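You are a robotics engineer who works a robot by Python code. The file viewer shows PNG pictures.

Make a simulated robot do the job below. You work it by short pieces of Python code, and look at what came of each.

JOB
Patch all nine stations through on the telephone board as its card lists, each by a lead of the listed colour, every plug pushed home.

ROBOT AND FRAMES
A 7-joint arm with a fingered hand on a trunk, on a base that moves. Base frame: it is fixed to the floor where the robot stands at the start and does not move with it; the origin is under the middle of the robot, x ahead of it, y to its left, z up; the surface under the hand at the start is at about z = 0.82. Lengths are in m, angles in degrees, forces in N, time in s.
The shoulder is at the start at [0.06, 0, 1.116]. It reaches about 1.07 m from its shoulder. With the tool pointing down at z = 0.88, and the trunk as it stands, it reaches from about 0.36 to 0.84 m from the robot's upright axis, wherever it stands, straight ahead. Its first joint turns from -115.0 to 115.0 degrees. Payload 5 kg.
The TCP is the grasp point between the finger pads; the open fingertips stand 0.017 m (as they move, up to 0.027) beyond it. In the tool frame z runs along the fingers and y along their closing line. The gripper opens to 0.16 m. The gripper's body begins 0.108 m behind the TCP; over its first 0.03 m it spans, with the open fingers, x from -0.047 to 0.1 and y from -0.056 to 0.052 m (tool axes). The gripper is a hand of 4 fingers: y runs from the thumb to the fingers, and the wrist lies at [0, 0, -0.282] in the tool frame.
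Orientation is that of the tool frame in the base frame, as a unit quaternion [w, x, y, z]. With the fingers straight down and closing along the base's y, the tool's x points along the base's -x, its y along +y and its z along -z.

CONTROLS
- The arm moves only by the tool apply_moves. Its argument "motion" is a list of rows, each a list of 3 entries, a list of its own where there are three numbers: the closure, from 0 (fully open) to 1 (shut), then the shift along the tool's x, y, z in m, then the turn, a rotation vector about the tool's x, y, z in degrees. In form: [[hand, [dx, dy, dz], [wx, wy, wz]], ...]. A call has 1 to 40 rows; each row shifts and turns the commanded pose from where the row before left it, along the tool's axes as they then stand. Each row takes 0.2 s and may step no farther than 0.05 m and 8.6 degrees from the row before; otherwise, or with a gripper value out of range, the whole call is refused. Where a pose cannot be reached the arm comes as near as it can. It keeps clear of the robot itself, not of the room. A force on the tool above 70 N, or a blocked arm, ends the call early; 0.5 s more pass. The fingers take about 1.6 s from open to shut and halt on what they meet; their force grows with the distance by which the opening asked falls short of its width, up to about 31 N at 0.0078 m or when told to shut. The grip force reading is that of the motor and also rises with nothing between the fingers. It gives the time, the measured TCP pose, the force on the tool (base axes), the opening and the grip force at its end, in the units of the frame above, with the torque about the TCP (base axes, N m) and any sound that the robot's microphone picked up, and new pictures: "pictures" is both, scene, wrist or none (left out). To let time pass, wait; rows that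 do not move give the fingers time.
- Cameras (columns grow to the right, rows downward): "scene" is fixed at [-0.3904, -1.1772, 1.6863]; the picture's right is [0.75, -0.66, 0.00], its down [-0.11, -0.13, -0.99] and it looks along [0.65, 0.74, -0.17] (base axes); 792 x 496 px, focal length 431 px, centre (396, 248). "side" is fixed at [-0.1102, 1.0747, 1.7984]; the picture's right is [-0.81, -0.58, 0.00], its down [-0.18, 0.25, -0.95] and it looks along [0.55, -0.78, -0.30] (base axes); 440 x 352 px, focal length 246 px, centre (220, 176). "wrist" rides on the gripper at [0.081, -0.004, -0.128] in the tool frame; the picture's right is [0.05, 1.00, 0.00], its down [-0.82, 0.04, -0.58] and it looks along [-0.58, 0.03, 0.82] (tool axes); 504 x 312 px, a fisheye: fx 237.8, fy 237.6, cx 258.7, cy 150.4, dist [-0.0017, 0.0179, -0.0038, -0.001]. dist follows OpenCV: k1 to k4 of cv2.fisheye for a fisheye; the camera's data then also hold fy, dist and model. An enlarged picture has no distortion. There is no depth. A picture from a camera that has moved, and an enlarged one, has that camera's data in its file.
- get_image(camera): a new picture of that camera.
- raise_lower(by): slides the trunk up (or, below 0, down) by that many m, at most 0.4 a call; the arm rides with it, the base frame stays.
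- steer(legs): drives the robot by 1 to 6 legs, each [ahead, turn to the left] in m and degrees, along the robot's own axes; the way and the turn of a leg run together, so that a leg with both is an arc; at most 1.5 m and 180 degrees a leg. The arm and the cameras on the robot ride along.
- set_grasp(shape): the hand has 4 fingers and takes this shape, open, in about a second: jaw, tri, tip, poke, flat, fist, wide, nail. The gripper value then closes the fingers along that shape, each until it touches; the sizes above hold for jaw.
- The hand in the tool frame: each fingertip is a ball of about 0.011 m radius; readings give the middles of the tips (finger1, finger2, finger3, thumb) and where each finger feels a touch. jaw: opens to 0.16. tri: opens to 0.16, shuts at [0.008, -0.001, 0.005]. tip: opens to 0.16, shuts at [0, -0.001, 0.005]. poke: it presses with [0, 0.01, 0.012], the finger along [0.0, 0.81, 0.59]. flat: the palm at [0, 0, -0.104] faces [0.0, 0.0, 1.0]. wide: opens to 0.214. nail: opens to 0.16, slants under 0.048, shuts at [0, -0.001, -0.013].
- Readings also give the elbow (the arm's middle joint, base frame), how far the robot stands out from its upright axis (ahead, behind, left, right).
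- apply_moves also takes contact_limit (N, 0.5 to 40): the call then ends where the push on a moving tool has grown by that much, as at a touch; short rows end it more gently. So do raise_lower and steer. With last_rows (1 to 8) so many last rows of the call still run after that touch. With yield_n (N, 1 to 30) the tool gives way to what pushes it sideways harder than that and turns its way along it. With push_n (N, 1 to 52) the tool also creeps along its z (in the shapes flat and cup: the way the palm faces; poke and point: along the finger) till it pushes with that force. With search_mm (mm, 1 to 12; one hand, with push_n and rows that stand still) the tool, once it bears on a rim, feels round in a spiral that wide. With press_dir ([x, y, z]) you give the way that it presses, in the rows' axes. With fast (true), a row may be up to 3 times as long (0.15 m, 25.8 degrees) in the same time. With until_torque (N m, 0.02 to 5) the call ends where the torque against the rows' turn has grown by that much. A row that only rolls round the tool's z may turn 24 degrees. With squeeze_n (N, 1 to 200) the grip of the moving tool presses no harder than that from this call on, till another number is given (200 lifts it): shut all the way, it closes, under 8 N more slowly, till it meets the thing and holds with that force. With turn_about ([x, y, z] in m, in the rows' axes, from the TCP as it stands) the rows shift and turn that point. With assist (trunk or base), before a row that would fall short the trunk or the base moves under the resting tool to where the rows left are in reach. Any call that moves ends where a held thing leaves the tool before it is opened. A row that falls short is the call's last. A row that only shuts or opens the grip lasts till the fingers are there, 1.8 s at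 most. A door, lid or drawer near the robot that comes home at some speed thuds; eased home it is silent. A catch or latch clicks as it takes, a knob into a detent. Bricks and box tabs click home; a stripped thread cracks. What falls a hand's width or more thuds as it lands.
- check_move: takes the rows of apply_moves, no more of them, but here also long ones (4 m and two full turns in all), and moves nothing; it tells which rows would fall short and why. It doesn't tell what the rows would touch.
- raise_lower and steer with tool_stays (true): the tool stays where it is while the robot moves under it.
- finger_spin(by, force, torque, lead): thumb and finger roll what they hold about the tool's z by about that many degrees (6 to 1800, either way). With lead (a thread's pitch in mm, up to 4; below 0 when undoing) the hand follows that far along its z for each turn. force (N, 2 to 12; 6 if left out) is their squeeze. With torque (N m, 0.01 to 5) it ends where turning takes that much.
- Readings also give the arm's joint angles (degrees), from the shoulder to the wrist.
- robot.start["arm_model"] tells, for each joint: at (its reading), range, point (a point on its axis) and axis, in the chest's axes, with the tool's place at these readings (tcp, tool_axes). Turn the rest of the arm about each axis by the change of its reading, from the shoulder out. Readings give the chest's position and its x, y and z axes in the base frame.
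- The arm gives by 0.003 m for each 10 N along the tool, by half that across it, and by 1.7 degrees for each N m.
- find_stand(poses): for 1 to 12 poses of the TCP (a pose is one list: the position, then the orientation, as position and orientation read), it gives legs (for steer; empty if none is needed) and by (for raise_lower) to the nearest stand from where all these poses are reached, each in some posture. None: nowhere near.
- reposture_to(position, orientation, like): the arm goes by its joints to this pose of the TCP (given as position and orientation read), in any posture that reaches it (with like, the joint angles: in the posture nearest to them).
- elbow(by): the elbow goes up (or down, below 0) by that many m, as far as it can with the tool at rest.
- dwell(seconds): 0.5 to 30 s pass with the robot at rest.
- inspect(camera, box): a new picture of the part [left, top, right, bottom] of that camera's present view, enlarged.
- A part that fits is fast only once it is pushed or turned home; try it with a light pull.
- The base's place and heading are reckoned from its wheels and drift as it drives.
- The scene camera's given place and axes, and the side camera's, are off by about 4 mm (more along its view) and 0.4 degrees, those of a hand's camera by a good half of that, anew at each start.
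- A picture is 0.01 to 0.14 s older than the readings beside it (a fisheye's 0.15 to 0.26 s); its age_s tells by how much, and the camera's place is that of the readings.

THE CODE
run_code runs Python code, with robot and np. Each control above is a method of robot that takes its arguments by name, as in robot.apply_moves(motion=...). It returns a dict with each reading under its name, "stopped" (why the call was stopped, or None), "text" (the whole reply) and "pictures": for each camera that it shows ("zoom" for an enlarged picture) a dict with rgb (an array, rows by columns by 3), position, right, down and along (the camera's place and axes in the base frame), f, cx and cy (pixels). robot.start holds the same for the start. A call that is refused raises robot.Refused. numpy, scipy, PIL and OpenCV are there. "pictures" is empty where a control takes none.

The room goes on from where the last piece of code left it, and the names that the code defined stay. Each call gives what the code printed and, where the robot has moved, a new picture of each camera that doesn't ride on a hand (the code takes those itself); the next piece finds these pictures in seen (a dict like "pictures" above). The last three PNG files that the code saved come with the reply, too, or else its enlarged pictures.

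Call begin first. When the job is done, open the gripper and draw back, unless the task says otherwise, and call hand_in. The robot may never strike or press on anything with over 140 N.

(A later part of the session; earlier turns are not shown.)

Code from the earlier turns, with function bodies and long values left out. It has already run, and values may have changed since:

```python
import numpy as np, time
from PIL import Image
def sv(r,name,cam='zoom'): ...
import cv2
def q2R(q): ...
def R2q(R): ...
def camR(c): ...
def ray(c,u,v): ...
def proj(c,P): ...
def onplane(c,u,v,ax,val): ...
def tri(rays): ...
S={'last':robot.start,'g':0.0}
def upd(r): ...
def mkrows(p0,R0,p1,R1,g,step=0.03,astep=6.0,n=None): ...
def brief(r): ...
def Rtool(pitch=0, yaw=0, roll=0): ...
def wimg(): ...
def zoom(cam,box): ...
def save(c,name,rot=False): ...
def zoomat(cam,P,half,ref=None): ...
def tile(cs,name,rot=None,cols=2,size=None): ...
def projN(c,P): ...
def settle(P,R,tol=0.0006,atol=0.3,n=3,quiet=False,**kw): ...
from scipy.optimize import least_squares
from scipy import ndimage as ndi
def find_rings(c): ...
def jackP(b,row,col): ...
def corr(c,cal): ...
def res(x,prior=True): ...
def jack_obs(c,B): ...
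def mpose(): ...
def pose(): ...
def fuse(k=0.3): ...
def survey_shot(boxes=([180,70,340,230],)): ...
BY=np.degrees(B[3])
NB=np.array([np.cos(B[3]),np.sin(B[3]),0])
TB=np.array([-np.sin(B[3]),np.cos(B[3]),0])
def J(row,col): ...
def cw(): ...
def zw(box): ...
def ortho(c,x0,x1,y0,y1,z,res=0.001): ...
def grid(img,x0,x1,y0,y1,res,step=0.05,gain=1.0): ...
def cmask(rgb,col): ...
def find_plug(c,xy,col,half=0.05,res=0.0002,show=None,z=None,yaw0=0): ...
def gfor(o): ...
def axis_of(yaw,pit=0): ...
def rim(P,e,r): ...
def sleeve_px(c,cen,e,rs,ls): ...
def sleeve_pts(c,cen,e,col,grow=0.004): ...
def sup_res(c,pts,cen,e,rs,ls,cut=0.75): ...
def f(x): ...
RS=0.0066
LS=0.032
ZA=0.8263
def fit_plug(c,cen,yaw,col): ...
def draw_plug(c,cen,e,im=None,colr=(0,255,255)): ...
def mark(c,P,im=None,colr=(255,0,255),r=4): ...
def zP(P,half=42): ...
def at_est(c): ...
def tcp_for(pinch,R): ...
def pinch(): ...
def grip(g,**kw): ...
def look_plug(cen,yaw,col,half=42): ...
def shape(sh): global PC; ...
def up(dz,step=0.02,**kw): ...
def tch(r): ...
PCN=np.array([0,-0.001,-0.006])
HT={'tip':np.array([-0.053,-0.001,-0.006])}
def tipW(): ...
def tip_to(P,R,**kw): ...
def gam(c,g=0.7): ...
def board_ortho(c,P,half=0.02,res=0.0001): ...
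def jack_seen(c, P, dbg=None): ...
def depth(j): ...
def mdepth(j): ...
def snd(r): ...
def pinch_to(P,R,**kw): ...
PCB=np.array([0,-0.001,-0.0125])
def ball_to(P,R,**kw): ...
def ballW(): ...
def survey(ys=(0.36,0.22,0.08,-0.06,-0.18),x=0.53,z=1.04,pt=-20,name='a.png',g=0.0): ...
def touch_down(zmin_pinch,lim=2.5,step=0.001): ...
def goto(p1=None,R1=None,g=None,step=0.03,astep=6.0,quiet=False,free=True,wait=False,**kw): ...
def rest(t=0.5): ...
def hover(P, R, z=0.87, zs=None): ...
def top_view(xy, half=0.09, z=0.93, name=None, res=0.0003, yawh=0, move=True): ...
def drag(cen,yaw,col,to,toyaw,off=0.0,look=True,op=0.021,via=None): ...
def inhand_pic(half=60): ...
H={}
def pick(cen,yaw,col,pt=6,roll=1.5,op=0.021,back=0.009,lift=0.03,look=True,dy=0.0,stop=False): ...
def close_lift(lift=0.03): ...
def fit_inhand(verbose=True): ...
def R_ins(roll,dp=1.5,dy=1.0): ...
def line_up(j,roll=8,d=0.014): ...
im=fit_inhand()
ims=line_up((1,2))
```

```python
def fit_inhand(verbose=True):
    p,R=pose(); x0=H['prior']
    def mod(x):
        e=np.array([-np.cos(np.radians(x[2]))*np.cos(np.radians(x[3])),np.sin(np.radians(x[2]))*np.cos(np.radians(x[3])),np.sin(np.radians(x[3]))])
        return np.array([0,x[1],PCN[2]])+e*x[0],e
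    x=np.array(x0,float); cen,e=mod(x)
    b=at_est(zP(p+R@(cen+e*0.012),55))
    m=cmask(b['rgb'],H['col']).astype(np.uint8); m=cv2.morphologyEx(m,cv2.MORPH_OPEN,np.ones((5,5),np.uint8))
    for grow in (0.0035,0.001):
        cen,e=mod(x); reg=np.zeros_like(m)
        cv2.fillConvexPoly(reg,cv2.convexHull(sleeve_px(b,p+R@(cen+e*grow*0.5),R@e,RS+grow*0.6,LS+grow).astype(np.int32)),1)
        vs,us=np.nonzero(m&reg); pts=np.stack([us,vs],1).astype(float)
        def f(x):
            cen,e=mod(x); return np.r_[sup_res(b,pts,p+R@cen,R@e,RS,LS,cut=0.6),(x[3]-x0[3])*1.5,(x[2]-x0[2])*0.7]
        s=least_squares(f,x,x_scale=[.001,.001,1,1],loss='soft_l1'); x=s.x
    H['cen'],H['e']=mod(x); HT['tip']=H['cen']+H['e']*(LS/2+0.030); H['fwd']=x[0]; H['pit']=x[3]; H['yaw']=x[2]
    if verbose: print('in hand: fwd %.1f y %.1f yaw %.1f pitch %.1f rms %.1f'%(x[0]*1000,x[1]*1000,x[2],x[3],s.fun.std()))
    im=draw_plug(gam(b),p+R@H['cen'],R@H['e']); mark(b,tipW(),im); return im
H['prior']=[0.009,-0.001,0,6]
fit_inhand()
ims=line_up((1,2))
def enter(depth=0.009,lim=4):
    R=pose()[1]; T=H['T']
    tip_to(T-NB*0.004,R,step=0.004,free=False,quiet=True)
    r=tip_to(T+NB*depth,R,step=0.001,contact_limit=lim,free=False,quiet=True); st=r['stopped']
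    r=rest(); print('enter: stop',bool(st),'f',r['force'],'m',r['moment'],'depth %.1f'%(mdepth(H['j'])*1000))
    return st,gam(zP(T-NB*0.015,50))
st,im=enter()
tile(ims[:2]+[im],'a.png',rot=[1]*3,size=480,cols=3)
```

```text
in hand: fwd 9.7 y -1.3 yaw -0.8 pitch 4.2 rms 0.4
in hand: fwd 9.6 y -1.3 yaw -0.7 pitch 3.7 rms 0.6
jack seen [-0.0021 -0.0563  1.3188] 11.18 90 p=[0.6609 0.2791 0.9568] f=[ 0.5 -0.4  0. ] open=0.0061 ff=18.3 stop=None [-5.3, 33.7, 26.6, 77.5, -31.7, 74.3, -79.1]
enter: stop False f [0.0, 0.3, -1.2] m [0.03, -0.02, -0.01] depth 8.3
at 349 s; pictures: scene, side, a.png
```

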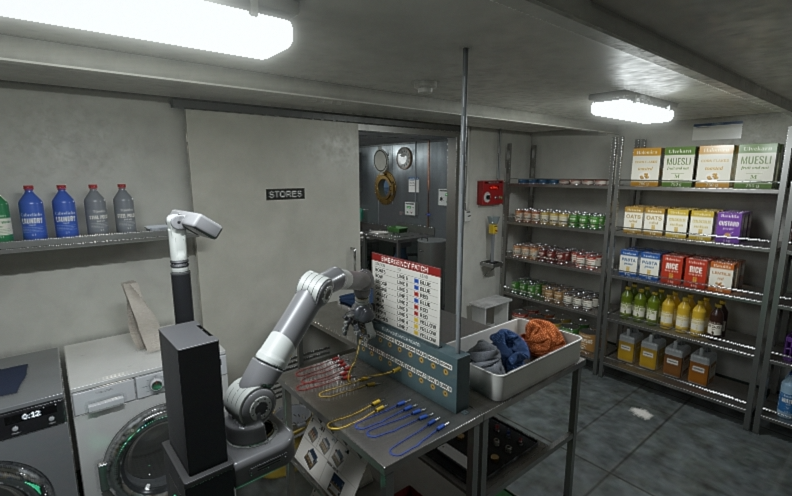

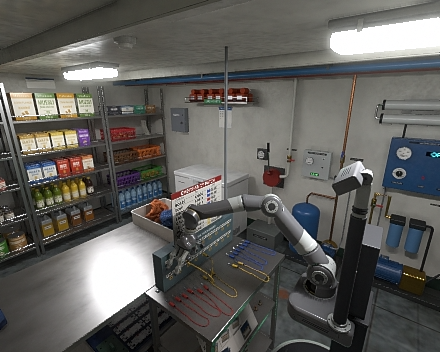

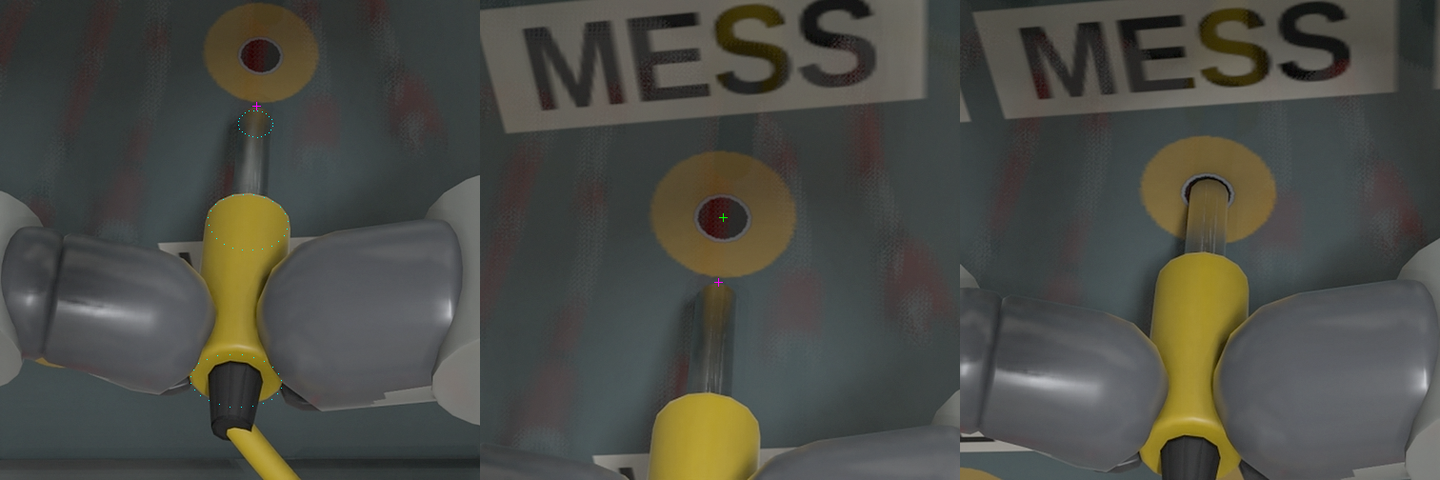

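```python
def deepen(pt=None,yw=5.5,dp=0.0355):
    T=H['T']; pt=H['pit']+5 if pt is None else pt
    R=Rtool(pt,BY+yw,H['roll'])
    r=pinch_to(T-NB*dp+[0,0,-0.0008]-TB*0.0006,R,step=0.001,contact_limit=9,free=False,quiet=True); st=r['stopped']
    r=rest(); p,Rm=mpose(); H['dp']=(T-(p+Rm@PCN))@NB
    print('deepen: stop',bool(st),'f',r['force'],'m',r['moment'],'dp %.1f'%(H['dp']*1000),tch(r))
    return st,gam(zP(T-NB*0.015,50))
def regrip(pt=None,yw=3.5,op=0.021):
    T=H['T']; pt=max(8,H['pit']+4) if pt is None else pt
    grip(gfor(op)); R=Rtool(pt,BY+yw,H['roll'])
    d=H['dp']+(LS/2-H['fwd'])+0.0085
    r=ball_to(T-NB*d-[0,0,0.001],R,step=0.004,wait=True,quiet=True)
    c=at_est(zP(T-NB*0.03,60)); im=mark(c,ballW(),Image.fromarray(gam(c)['rgb']).copy())
    try:
        Jq,rad,n=jack_seen(c,J(*H['j']))
        if n>25 and abs(rad-0.0112)<0.0006 and np.linalg.norm(Jq-T)<0.004:
            print('  jack again',(Jq-T)*1000); H['T']=T=Jq+[0,0,0.0003]; ball_to(T-NB*d-[0,0,0.001],R,step=0.004,quiet=True,free=False)
    except Exception as ex: print(ex)
    return im
def press(dp=0.0315):
    T=H['T']; R=pose()[1]; n0=len(S.get('sounds',[]))
    r=grip(1.0,squeeze_n=15); rest()
    r=ball_to(T-NB*dp-[0,0,0.0005],R,step=0.001,contact_limit=26,free=False,quiet=True); st=r['stopped']
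    r=rest(); p,Rm=mpose()
    print('press: stop',bool(st),'f',r['force'],'m',r['moment'],'ball dp %.1f'%((T-(p+Rm@PCB))@NB*1000),r['opening'],tch(r),S.get('sounds',[])[n0:])
    return gam(zP(T-NB*0.02,50))
def let_go(back=0.02,op=0.024):
    T=H['T']; R=pose()[1]; p,Rm=mpose(); d=(T-(p+Rm@PCB))@NB
    ball_to(T-NB*(d-0.0005)-[0,0,0.0005],R,step=0.003,free=False,quiet=True)
    grip(gfor(op)); fuse(0.7)
    r=goto(pose()[0]-NB*0.008+[0,0,0.022],step=0.008,quiet=True,contact_limit=4)
    r=goto(pose()[0]-NB*back+[0,0,0.012],step=0.008,quiet=True,contact_limit=4,wait=True); print('clear',brief(r))
    c=at_est(zP(T-NB*0.016,42)); return draw_plug(gam(c),J(*H['j'])-NB*LS/2,NB)
st,a=deepen(); b=regrip()
c=press()
tile([a,b,c],'a.png',rot=[1]*3,size=480,cols=3)
```

```text
deepen: stop False f [-5.4, -0.3, -2.4] m [0.03, 0.01, -0.07] dp 38.5 [None, [0.0014, 0.005, -0.0103], None, [-0.0006, -0.0071, -0.009]]
grip p=[0.6933 0.2789 0.9597] f=[-0.2 -0.1  0.9] open=0.0225 ff=0.1 stop=None None [[0.0002, 0.0222, -0.0127], [0.0007, -0.0235, -0.0139]]
  jack again [-0.0004 -0.0103  0.167 ]
grip p=[0.6774 0.2807 0.9534] f=[ 0.2 -0.2  0.4] open=0.0011 ff=6.7 stop=None [None, [-0.001, 0.0017, -0.0117], None, [-0.0023, -0.0054, -0.0118]] [[0.0003, 0.0091, -0.013], [0.0006, -0.0149, -0.0139]]
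   SOUND ['heard: snap']
press: stop False f [-21.1, -2.6, 0.3] m [0.01, -0.22, -0.18] ball dp 38.6 0.0005 [None, [-0.0011, 0.0012, -0.0123], None, [-0.0046, -0.0072, -0.0121]] [(363.7, ['heard: snap'])]
at 364 s; pictures: scene, side, a.png
```

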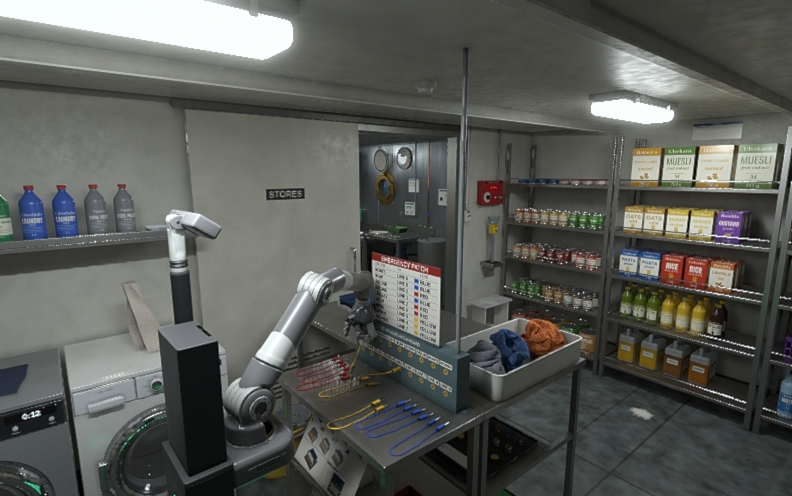

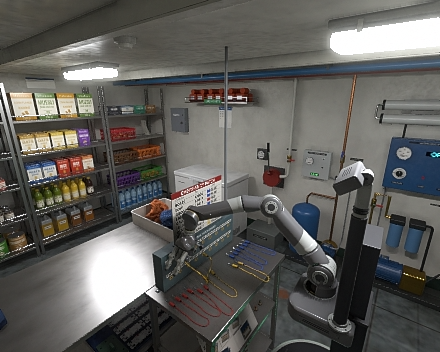

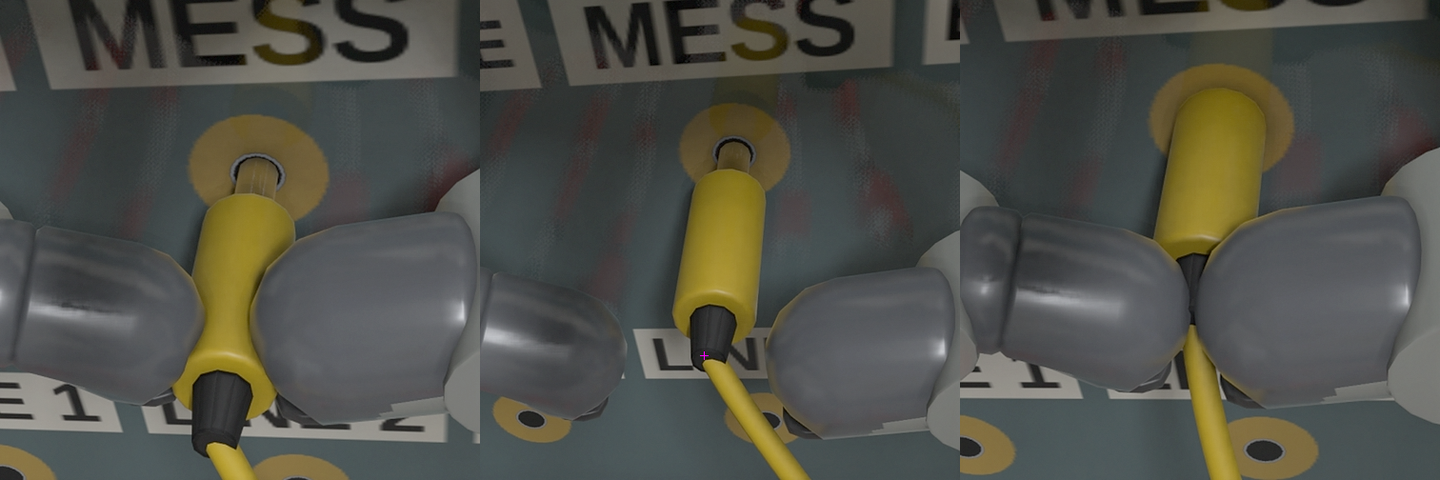

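```python
im=let_go()
sv=survey()
tile([im,zoomat('scene',[0.66,0.18,0.9],55),zoomat('side',[0.66,0.18,0.9],40)],'b.png',rot=[1,0,0],size=400,cols=3)
```

```text
grip p=[0.6933 0.2777 0.9554] f=[ 0.4 -0.4  0.4] open=0.0246 ff=0.1 stop=None None [[0.0004, 0.0236, -0.0111], [0.0004, -0.0248, -0.0145]]
clear p=[0.6677 0.2789 0.9878] f=[ 0.  -0.6  0. ] open=0.0248 ff=0.1 stop=None
at 380 s; pictures: scene, side, a.png, b.png
```

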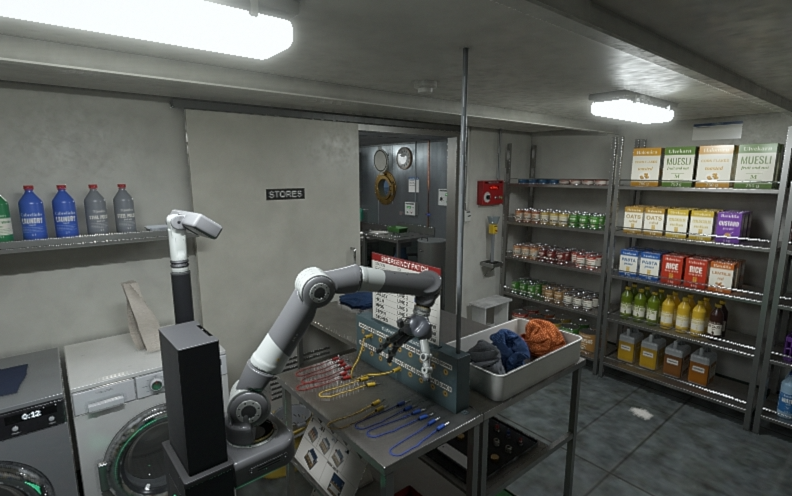

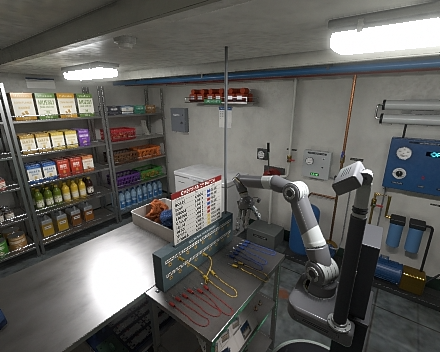

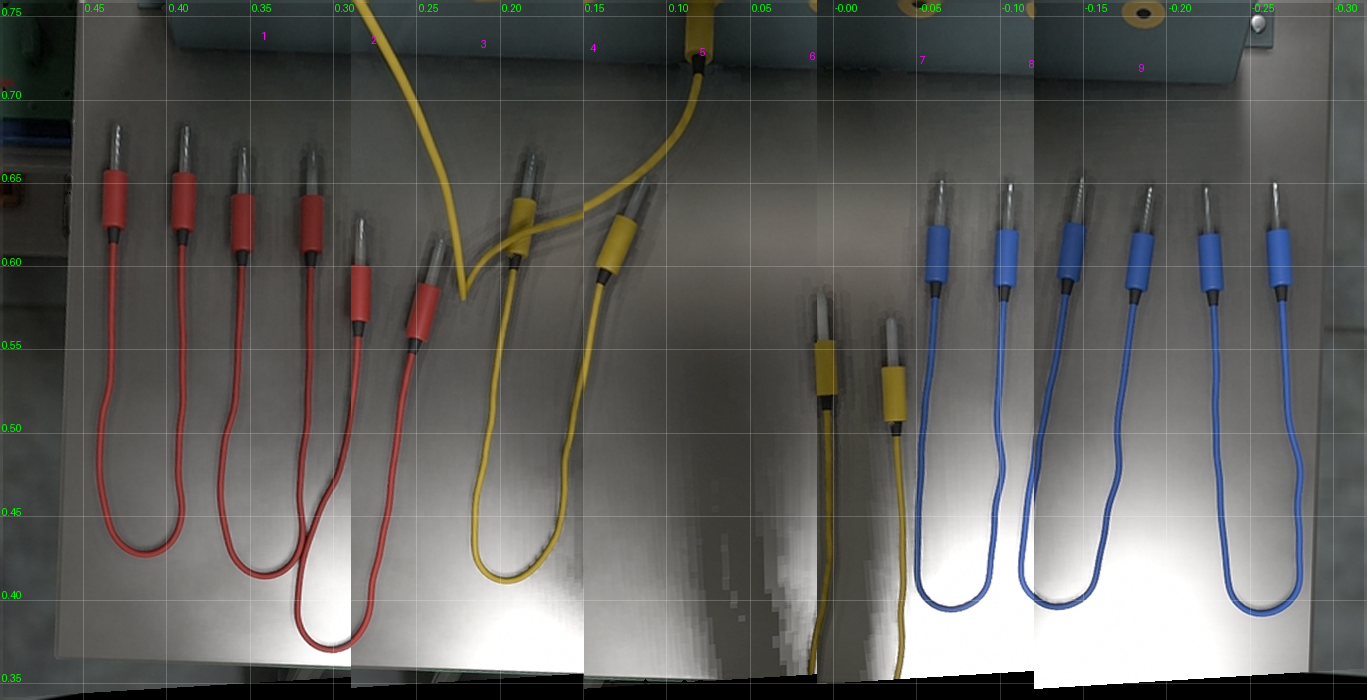

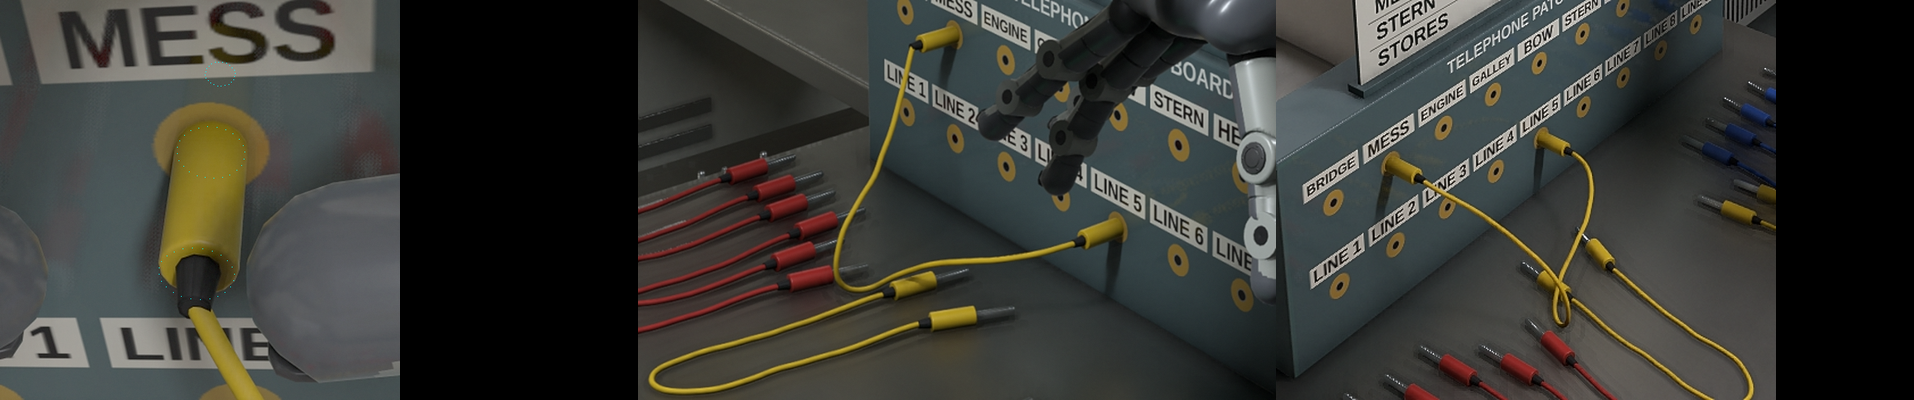

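```python
def hook(xy,path,yawh=0,op=0.004,hz=0.0008):
    if S['last']['shape']!='tip':
        if pinch()[2]<0.93: up(0.93-pinch()[2])
        shape('tip')
    grip(gfor(op),squeeze_n=5); R=Rtool(0,yawh,0); ims=[]
    hover(xy,R,0.845)
    r=touch_down(0.828); print('down',mpose()[0],tch(r)); up(hz,free=False); rest(); ims.append(cw())
    z=pinch()[2]
    for q in path:
        r=pinch_to(np.r_[q[:2],z],R,step=0.005,free=False,contact_limit=6)
    rest(); ims.append(cw())
    d=np.array(path[-1][:2])-np.array((path[-2] if len(path)>1 else xy)[:2]); d/=np.linalg.norm(d)
    goto(pose()[0]+np.r_[-d*0.006,0.004],quiet=True); up(0.035,wait=True); ims.append(cw())
    return ims
ims=hook([0.445,0.192],[[0.42,0.193],[0.352,0.18]])
grip(gfor(0.07))
im,c=top_view([0.55,0.17],name='b.png',z=0.96,half=0.1)
tile(ims,'a.png',rot=[1]*3,size=380,cols=3)
```

```text
grip p=[ 0.5292 -0.1797  1.0402] f=[ 0.1 -0.6 -0.3] open=0.0078 ff=2.3 stop=None None [[0.0001, 0.0058, 0.0046], [0.0, -0.0144, 0.003]]
down [0.4475 0.1927 0.8392] [None, None, None, [0.0014, -0.0168, 0.0189]]
p=[0.4216 0.1926 0.8395] f=[ 0.5 -0.7  0.8] open=0.0056 ff=0.1 stop=None
p=[0.3528 0.1798 0.8411] f=[-0.5 -0.6  0.6] open=0.0039 ff=0.1 stop=None
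grip p=[0.3586 0.1811 0.8779] f=[-0.2  0.1 -0.2] open=0.0697 ff=0.0 stop=None None [[-0.0009, 0.0453, 0.0061], [-0.0001, -0.0481, 0.0041]]
at 406 s; pictures: scene, side, b.png, a.png
```

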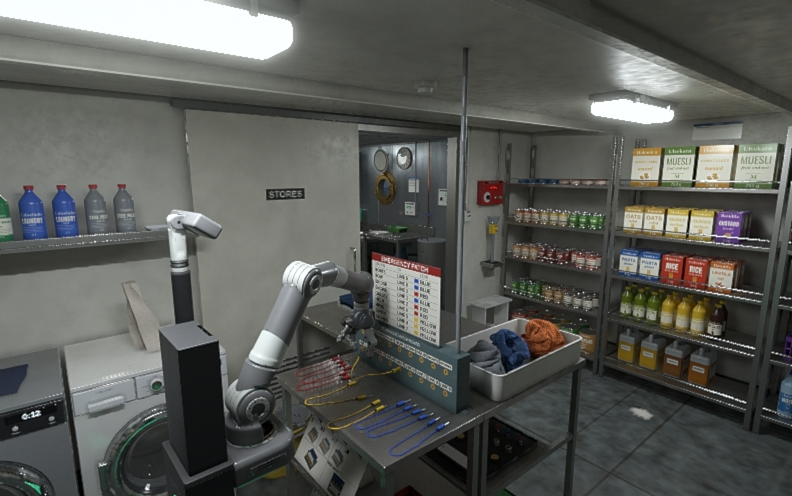

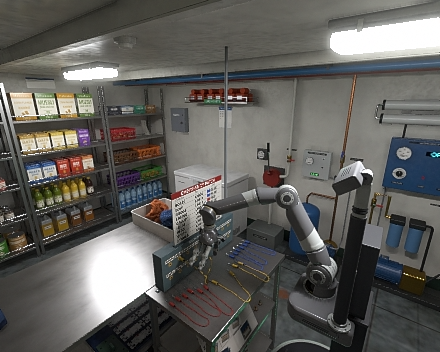

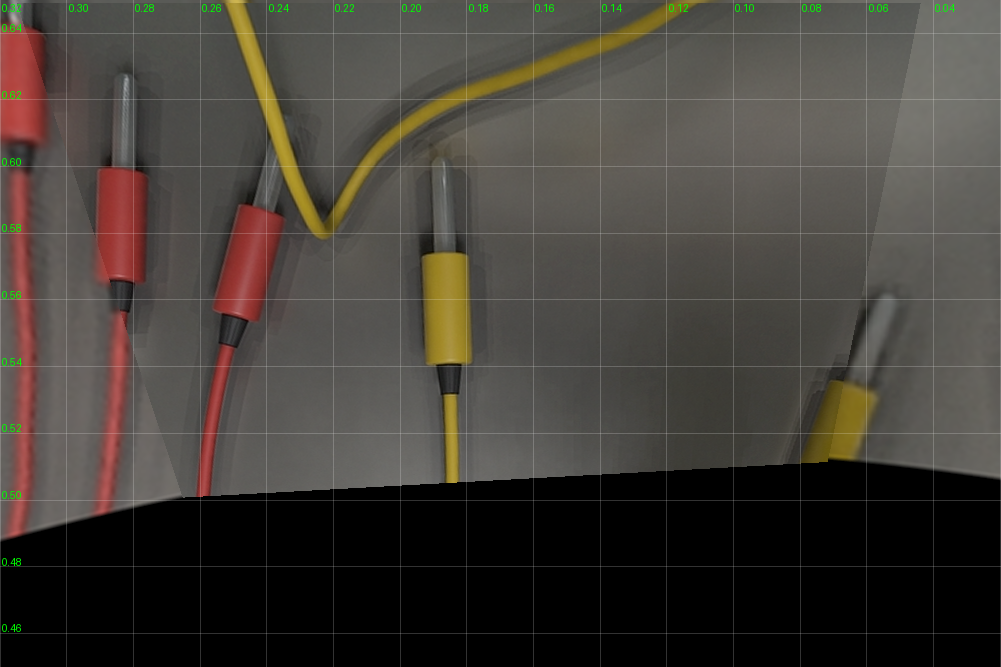

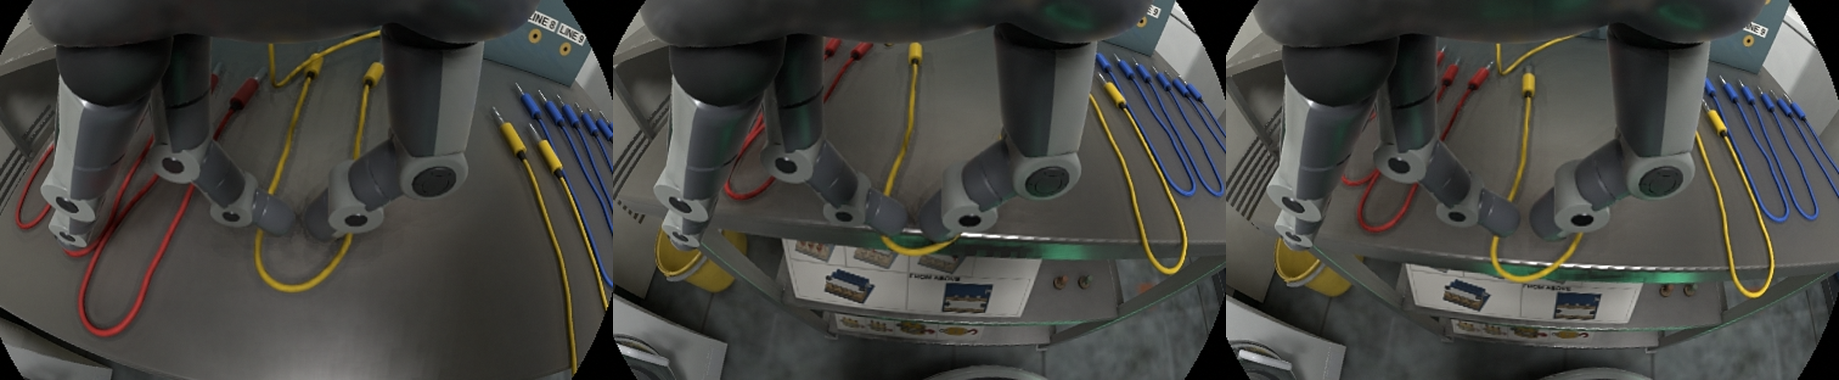

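```python
def close_lift(lift=0.03):
    R=H['R']
    r=grip(1.0,squeeze_n=5,push_n=3); pm,_=mpose(); S['p']=np.r_[S['p'][:2],pm[2]]
    e=R.T@axis_of(H['yawW']); H['prior']=[H['back'],-0.001,0,np.degrees(np.arcsin(e[2]))-1]
    r=up(lift,step=0.006,wait=True); print('lifted',brief(r),tch(r))
    H['ok']=False
    if r['stopped'] or r['opening']<0.003: print('LOST'); return [cw()]
    r=grip(1.0,squeeze_n=18); rest(); H['ok']=True
    return [fit_inhand(),cw()]
def top_view(xy,half=0.09,z=0.96,name=None,res=0.0003,yawh=0,move=True,dx=0.0):
    if move: hover([xy[0]+dx,xy[1]],Rtool(-8,yawh),z)
    P=np.r_[xy[:2],ZA]; c=at_est(zP(P,100)); w=at_est(wimg())
    ext=(xy[0]-half,xy[0]+half,xy[1]-half*1.5,xy[1]+half*1.5)
    a=ortho(w,*ext,ZA,res); b=ortho(c,*ext,ZA,res); m=ndi.binary_erosion(b.sum(-1)>0,iterations=3); a[m]=b[m]
    im=grid(gam({'rgb':a},0.8)['rgb'],*ext,res,step=0.02)
    if name: im.save(name)
    return im,c
pinch_to([0.54,0.186,0.96],Rtool(0),quiet=True)
ims=pick([0.557,0.186],1,'y',pt=8,op=0.02,dy=-0.001)
tile(ims,'a.png',rot=[1]*4,size=480)
```

```text
grip p=[0.5388 0.1832 0.9642] f=[ 0.4  0.9 -0.4] open=0.0216 ff=0.0 stop=None None [[-0.0004, 0.02, -0.0118], [0.0001, -0.0238, -0.014]]
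plug [0.558  0.1868 0.8263] 1.9 0.72
low look [ 0.0499 -0.9083  0.    ] -0.2 0.7
down [0.5511 0.1849 0.8192] [0.8, 0.1, 2.3] [None, None, None, [0.0083, -0.0134, -0.0016]]
grip p=[0.5509 0.1853 0.8187] f=[0.2 2.  3.8] open=0.0096 ff=5.0 stop=None [[0.0328, 0.1181, -0.0009], [0.0001, 0.0049, -0.0096], [-0.0286, 0.1016, -0.005], [0.0006, -0.0081, -0.0109]] [[0.0002, 0.0139, -0.0123], [-0.0003, -0.0176, -0.0153]]
lifted p=[0.551  0.1841 0.8478] f=[ 0.7 -0.5 -0.1] open=0.0084 ff=4.9 stop=None [None, [-0.0006, 0.0046, -0.0096], None, [0.001, -0.0073, -0.0103]]
grip p=[0.5509 0.1842 0.8478] f=[0.7 0.5 0.3] open=0.0068 ff=17.9 stop=None [None, [-0.0004, 0.0051, -0.0101], None, [0.0008, -0.0071, -0.0104]] [[-0.0001, 0.013, -0.0118], [-0.0003, -0.0168, -0.0154]]
in hand: fwd 9.1 y -0.8 yaw -0.0 pitch 6.0 rms 0.6
at 422 s; pictures: scene, side, a.png
```

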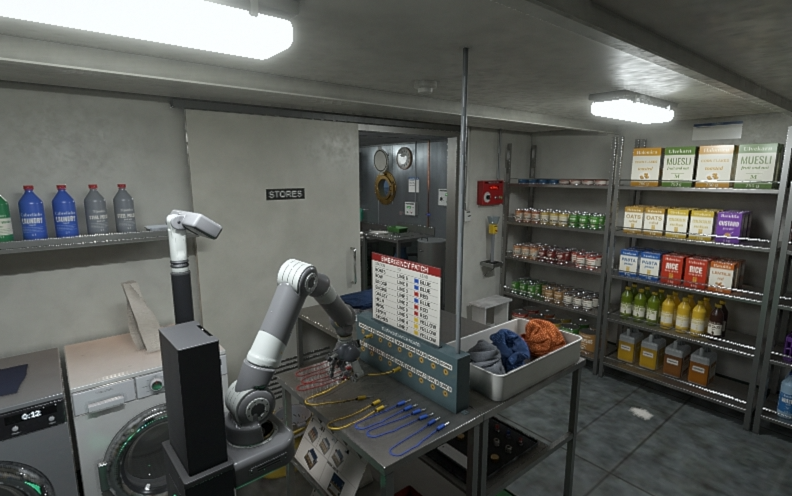

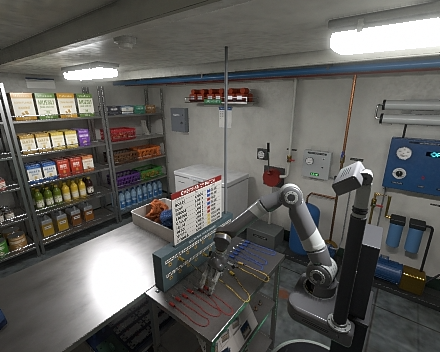

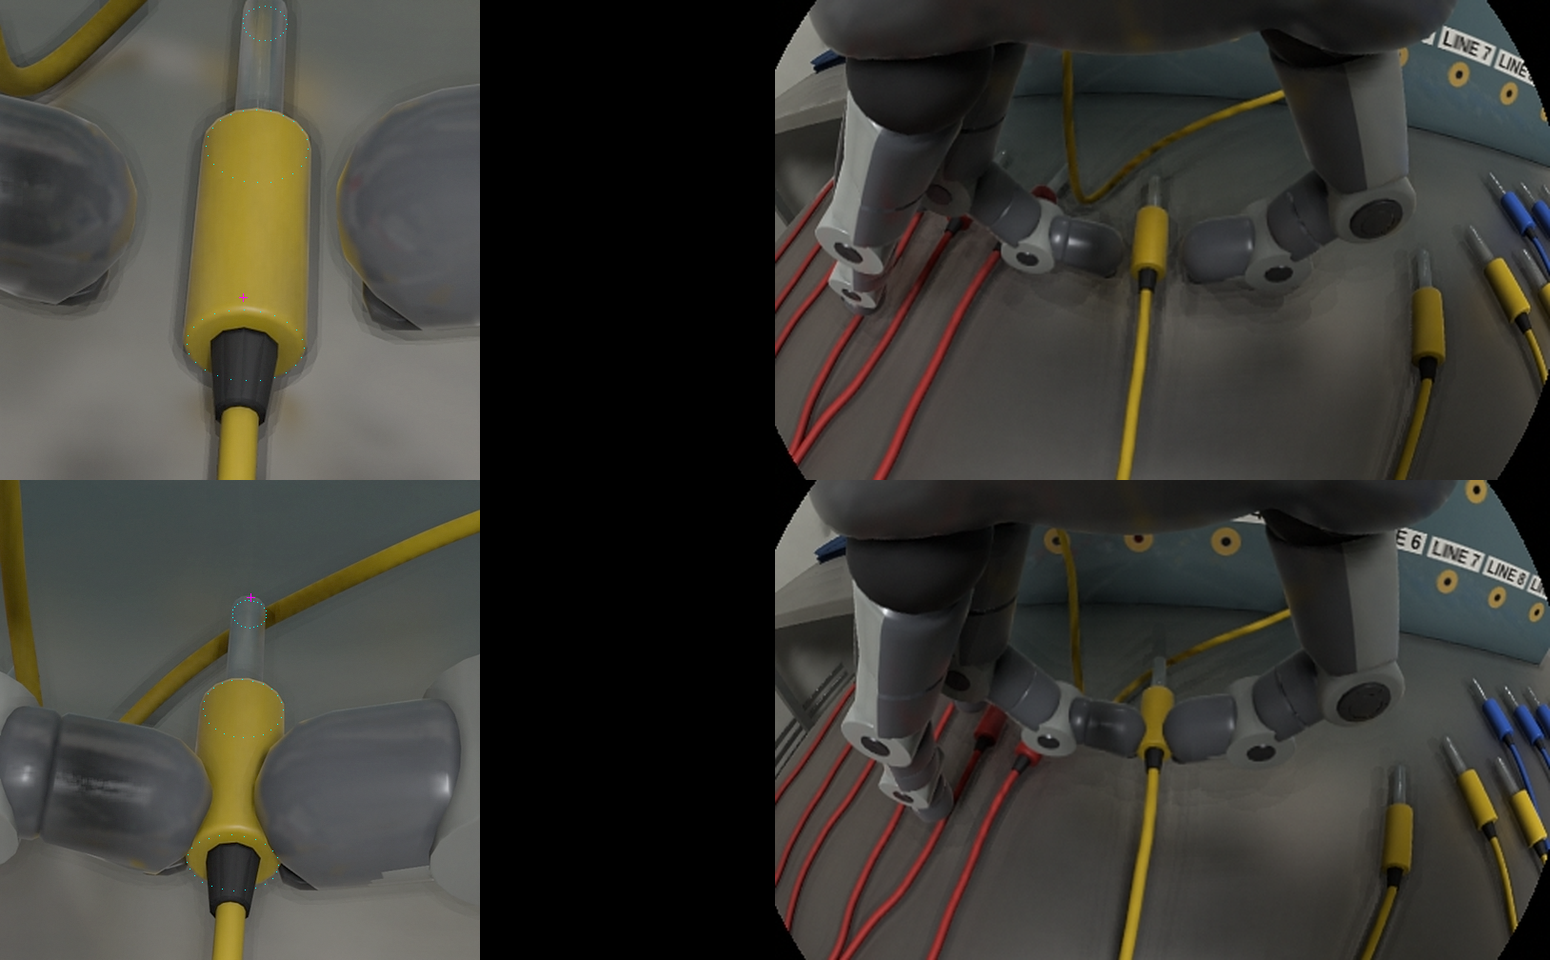

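```python
def carry(j,roll,zs=None,back=0.075,step=0.012):
    # up, across at a distance from the board, then in front of the jack
    R=R_ins(roll); P=J(*j); p=pinch(); zs=max(P[2]+0.012,0.895) if zs is None else zs
    pinch_to(np.r_[p[:2],zs],pose()[1],step=step,quiet=True,contact_limit=6)
    r=tip_to(np.r_[(P-NB*back)[:2],zs],R,step=step,quiet=True,contact_limit=6)
    if r['stopped']: print('carry',brief(r))
    return r
carry((0,4),2)
ims=line_up((0,4),roll=2)
st,im=enter()
tile(ims+[im],'a.png',rot=[1]*4,size=480,cols=2)
```

```text
in hand: fwd 9.1 y -0.8 yaw 0.1 pitch 5.9 rms 0.6
jack seen [ 0.0128  0.3494 -0.5005] 11.21 86 p=[0.6581 0.1459 0.8729] f=[-0.8  0.7 -0.2] open=0.0062 ff=17.8 stop=None [4.5, 31.7, 24.8, 93.1, -33.2, 59.5, -78.2]
enter: stop False f [-0.8, 1.4, 0.8] m [0.05, -0.02, 0.02] depth 10.3
at 435 s; pictures: scene, side, a.png
```

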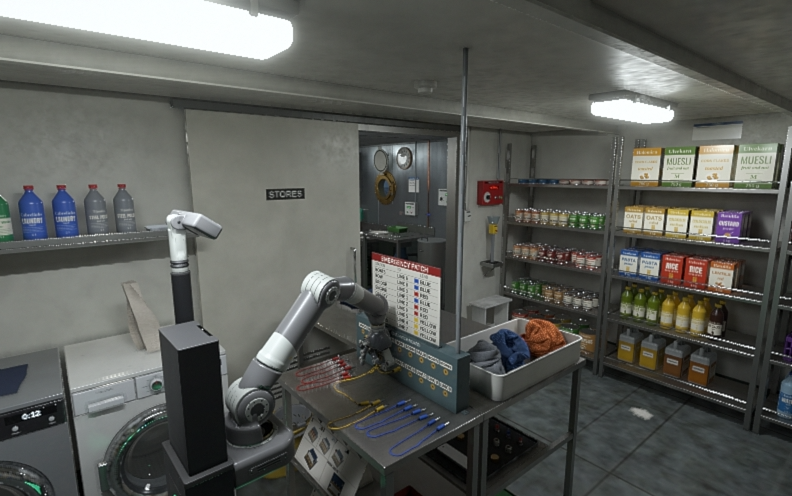

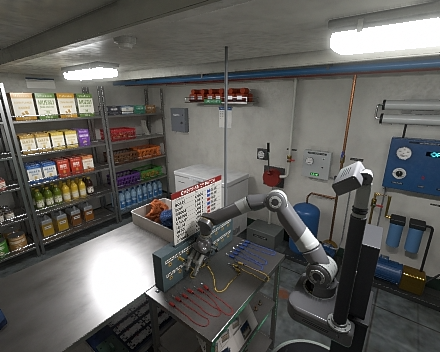

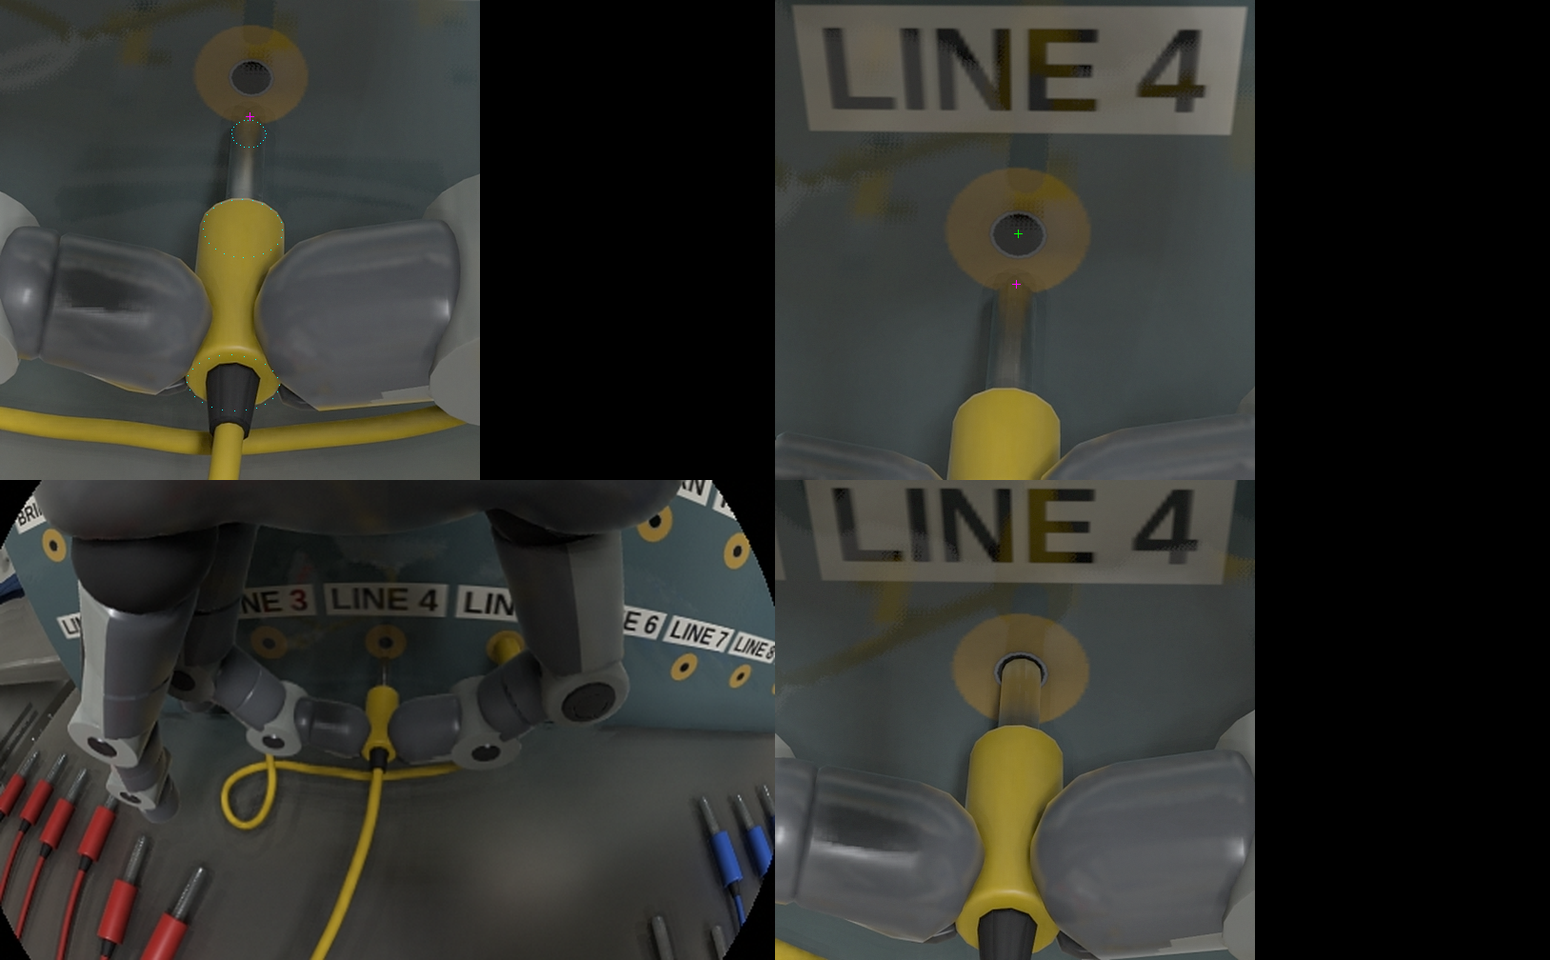

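```python
def finish(op=0.019,op2=0.016):
    st,a=deepen()
    if H['dp']>0.043: print('NOT DEEP ENOUGH'); return [a,cw()]
    b=regrip(op=op); n0=len(S.get('sounds',[]))
    c=press()
    if not any('snap' in ' '.join(s_[1]) for s_ in S.get('sounds',[])[n0:]): print('NO SNAP'); return [a,b,c,cw()]
    d=let_go(op=op2); DONE.append(H['j'])
    return [a,b,c,d]
DONE=[(0,5),(1,2)]
ims=finish()
tile(ims,'a.png',rot=[1]*4,size=400,cols=4)
if (0,4) in DONE:
    grip(gfor(0.08)); im,c=top_view([0.52,0.11],name='b.png',half=0.12,z=1.0,res=0.0004)
```

```text
deepen: stop False f [-4.8, -2.5, -1.4] m [0.02, 0.02, -0.1] dp 36.4 [None, [0.0009, 0.0053, -0.0102], None, [-0.0016, -0.0066, -0.0087]]
grip p=[0.6911 0.1461 0.8731] f=[ 0.4 -0.2  0.2] open=0.0200 ff=0.2 stop=None None [[0.0, 0.021, -0.0118], [-0.0004, -0.0228, -0.0137]]
  jack again [-0.0113 -0.3082 -0.4352]
grip p=[0.6772 0.1486 0.867 ] f=[-2.1  0.4  1.3] open=0.0036 ff=8.0 stop=None [None, [-0.0008, 0.0013, -0.0132], None, [-0.0072, -0.0077, -0.0127]] [[0.0003, 0.0107, -0.0117], [0.0006, -0.0156, -0.0152]]
   SOUND ['heard: snap']
press: stop False f [-23.7, -0.1, -0.4] m [0.02, -0.35, -0.16] ball dp 39.0 0.0018 [None, [-0.0008, 0.0016, -0.0132], None, [-0.0067, -0.008, -0.0127]] [(448.3, ['heard: snap'])]
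grip p=[0.6884 0.1455 0.8676] f=[-0.3 -0.2  0.4] open=0.0175 ff=0.0 stop=None None [[-0.0003, 0.0193, -0.0123], [0.0006, -0.0223, -0.0135]]
clear p=[0.6642 0.1481 0.9007] f=[-0.1 -1.2  0.3] open=0.0175 ff=0.0 stop=None
grip p=[0.6633 0.1482 0.9006] f=[-0.9  0.   0.5] open=0.0809 ff=0.0 stop=None None [[0.0003, 0.0508, 0.0064], [0.0006, -0.0531, 0.0042]]
at 459 s; pictures: scene, side, a.png, b.png
```

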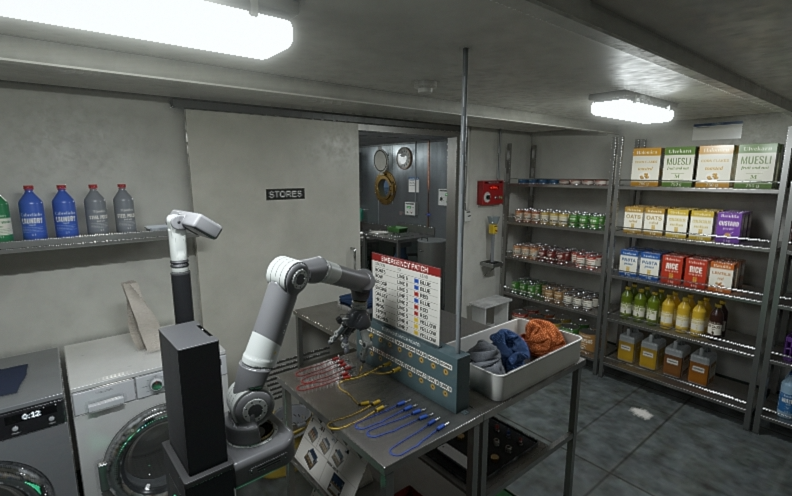

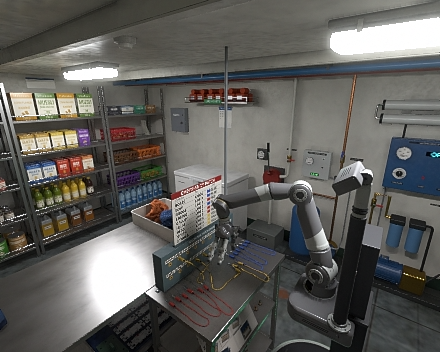

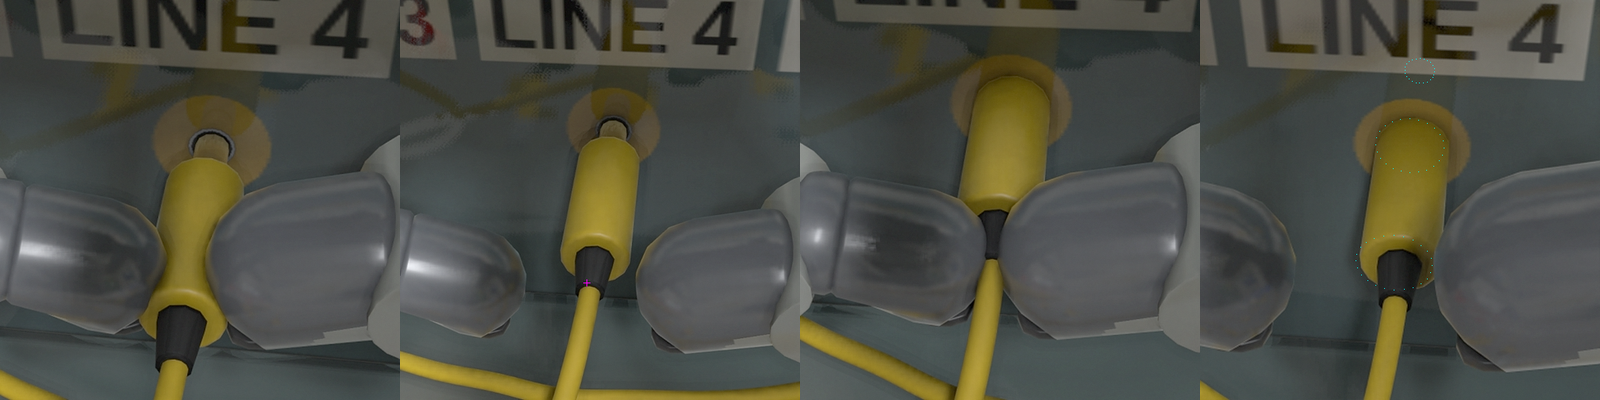

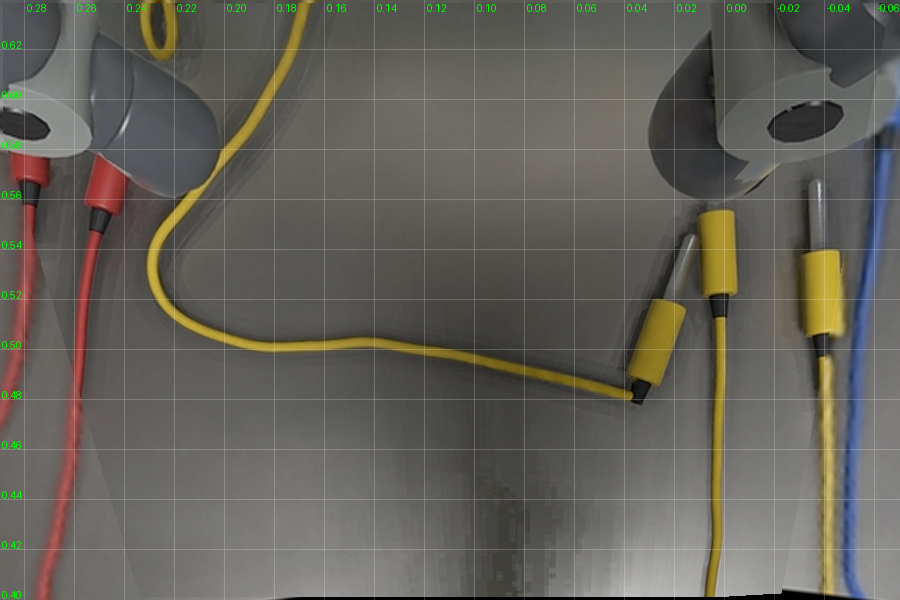

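```python
ims=pick([0.502,0.027],-22,'y',pt=7,roll=0.5,op=0.019,dy=0.001)
tile(ims,'a.png',rot=[1]*4,size=480)
```

```text
grip p=[0.5198 0.1115 0.9933] f=[-1.1  0.1  0.1] open=0.0203 ff=0.1 stop=None None [[-0.0001, 0.0194, -0.0114], [-0.0003, -0.0227, -0.0139]]
plug [0.5045 0.0286 0.8263] -19.1 1.14
low look [0.1611 0.3915 0.    ] 0.2 1.0
down [0.4986 0.0331 0.8196] [0.0, 0.6, 2.7] None
grip p=[0.4991 0.0336 0.8199] f=[-1.   1.4  3.4] open=0.0083 ff=5.4 stop=None [None, [-0.001, 0.005, -0.0092], None, [0.0017, -0.0076, -0.0105]] [[-0.0002, 0.014, -0.0112], [0.0003, -0.0183, -0.014]]
lifted p=[0.4993 0.0342 0.8495] f=[-0.1  0.4 -0.6] open=0.0082 ff=4.9 stop=None [None, [-0.0006, 0.0048, -0.009], None, [0.0015, -0.008, -0.0106]]
grip p=[0.4991 0.0341 0.849 ] f=[-0.3 -0.3 -0.1] open=0.0065 ff=18.0 stop=None [None, [-0.001, 0.0049, -0.0088], None, [0.0008, -0.0073, -0.0114]] [[-0.0004, 0.0128, -0.0119], [-0.0002, -0.017, -0.0153]]
in hand: fwd 9.2 y -1.8 yaw -4.7 pitch -8.0 rms 4.5
at 474 s; pictures: scene, side, a.png
```

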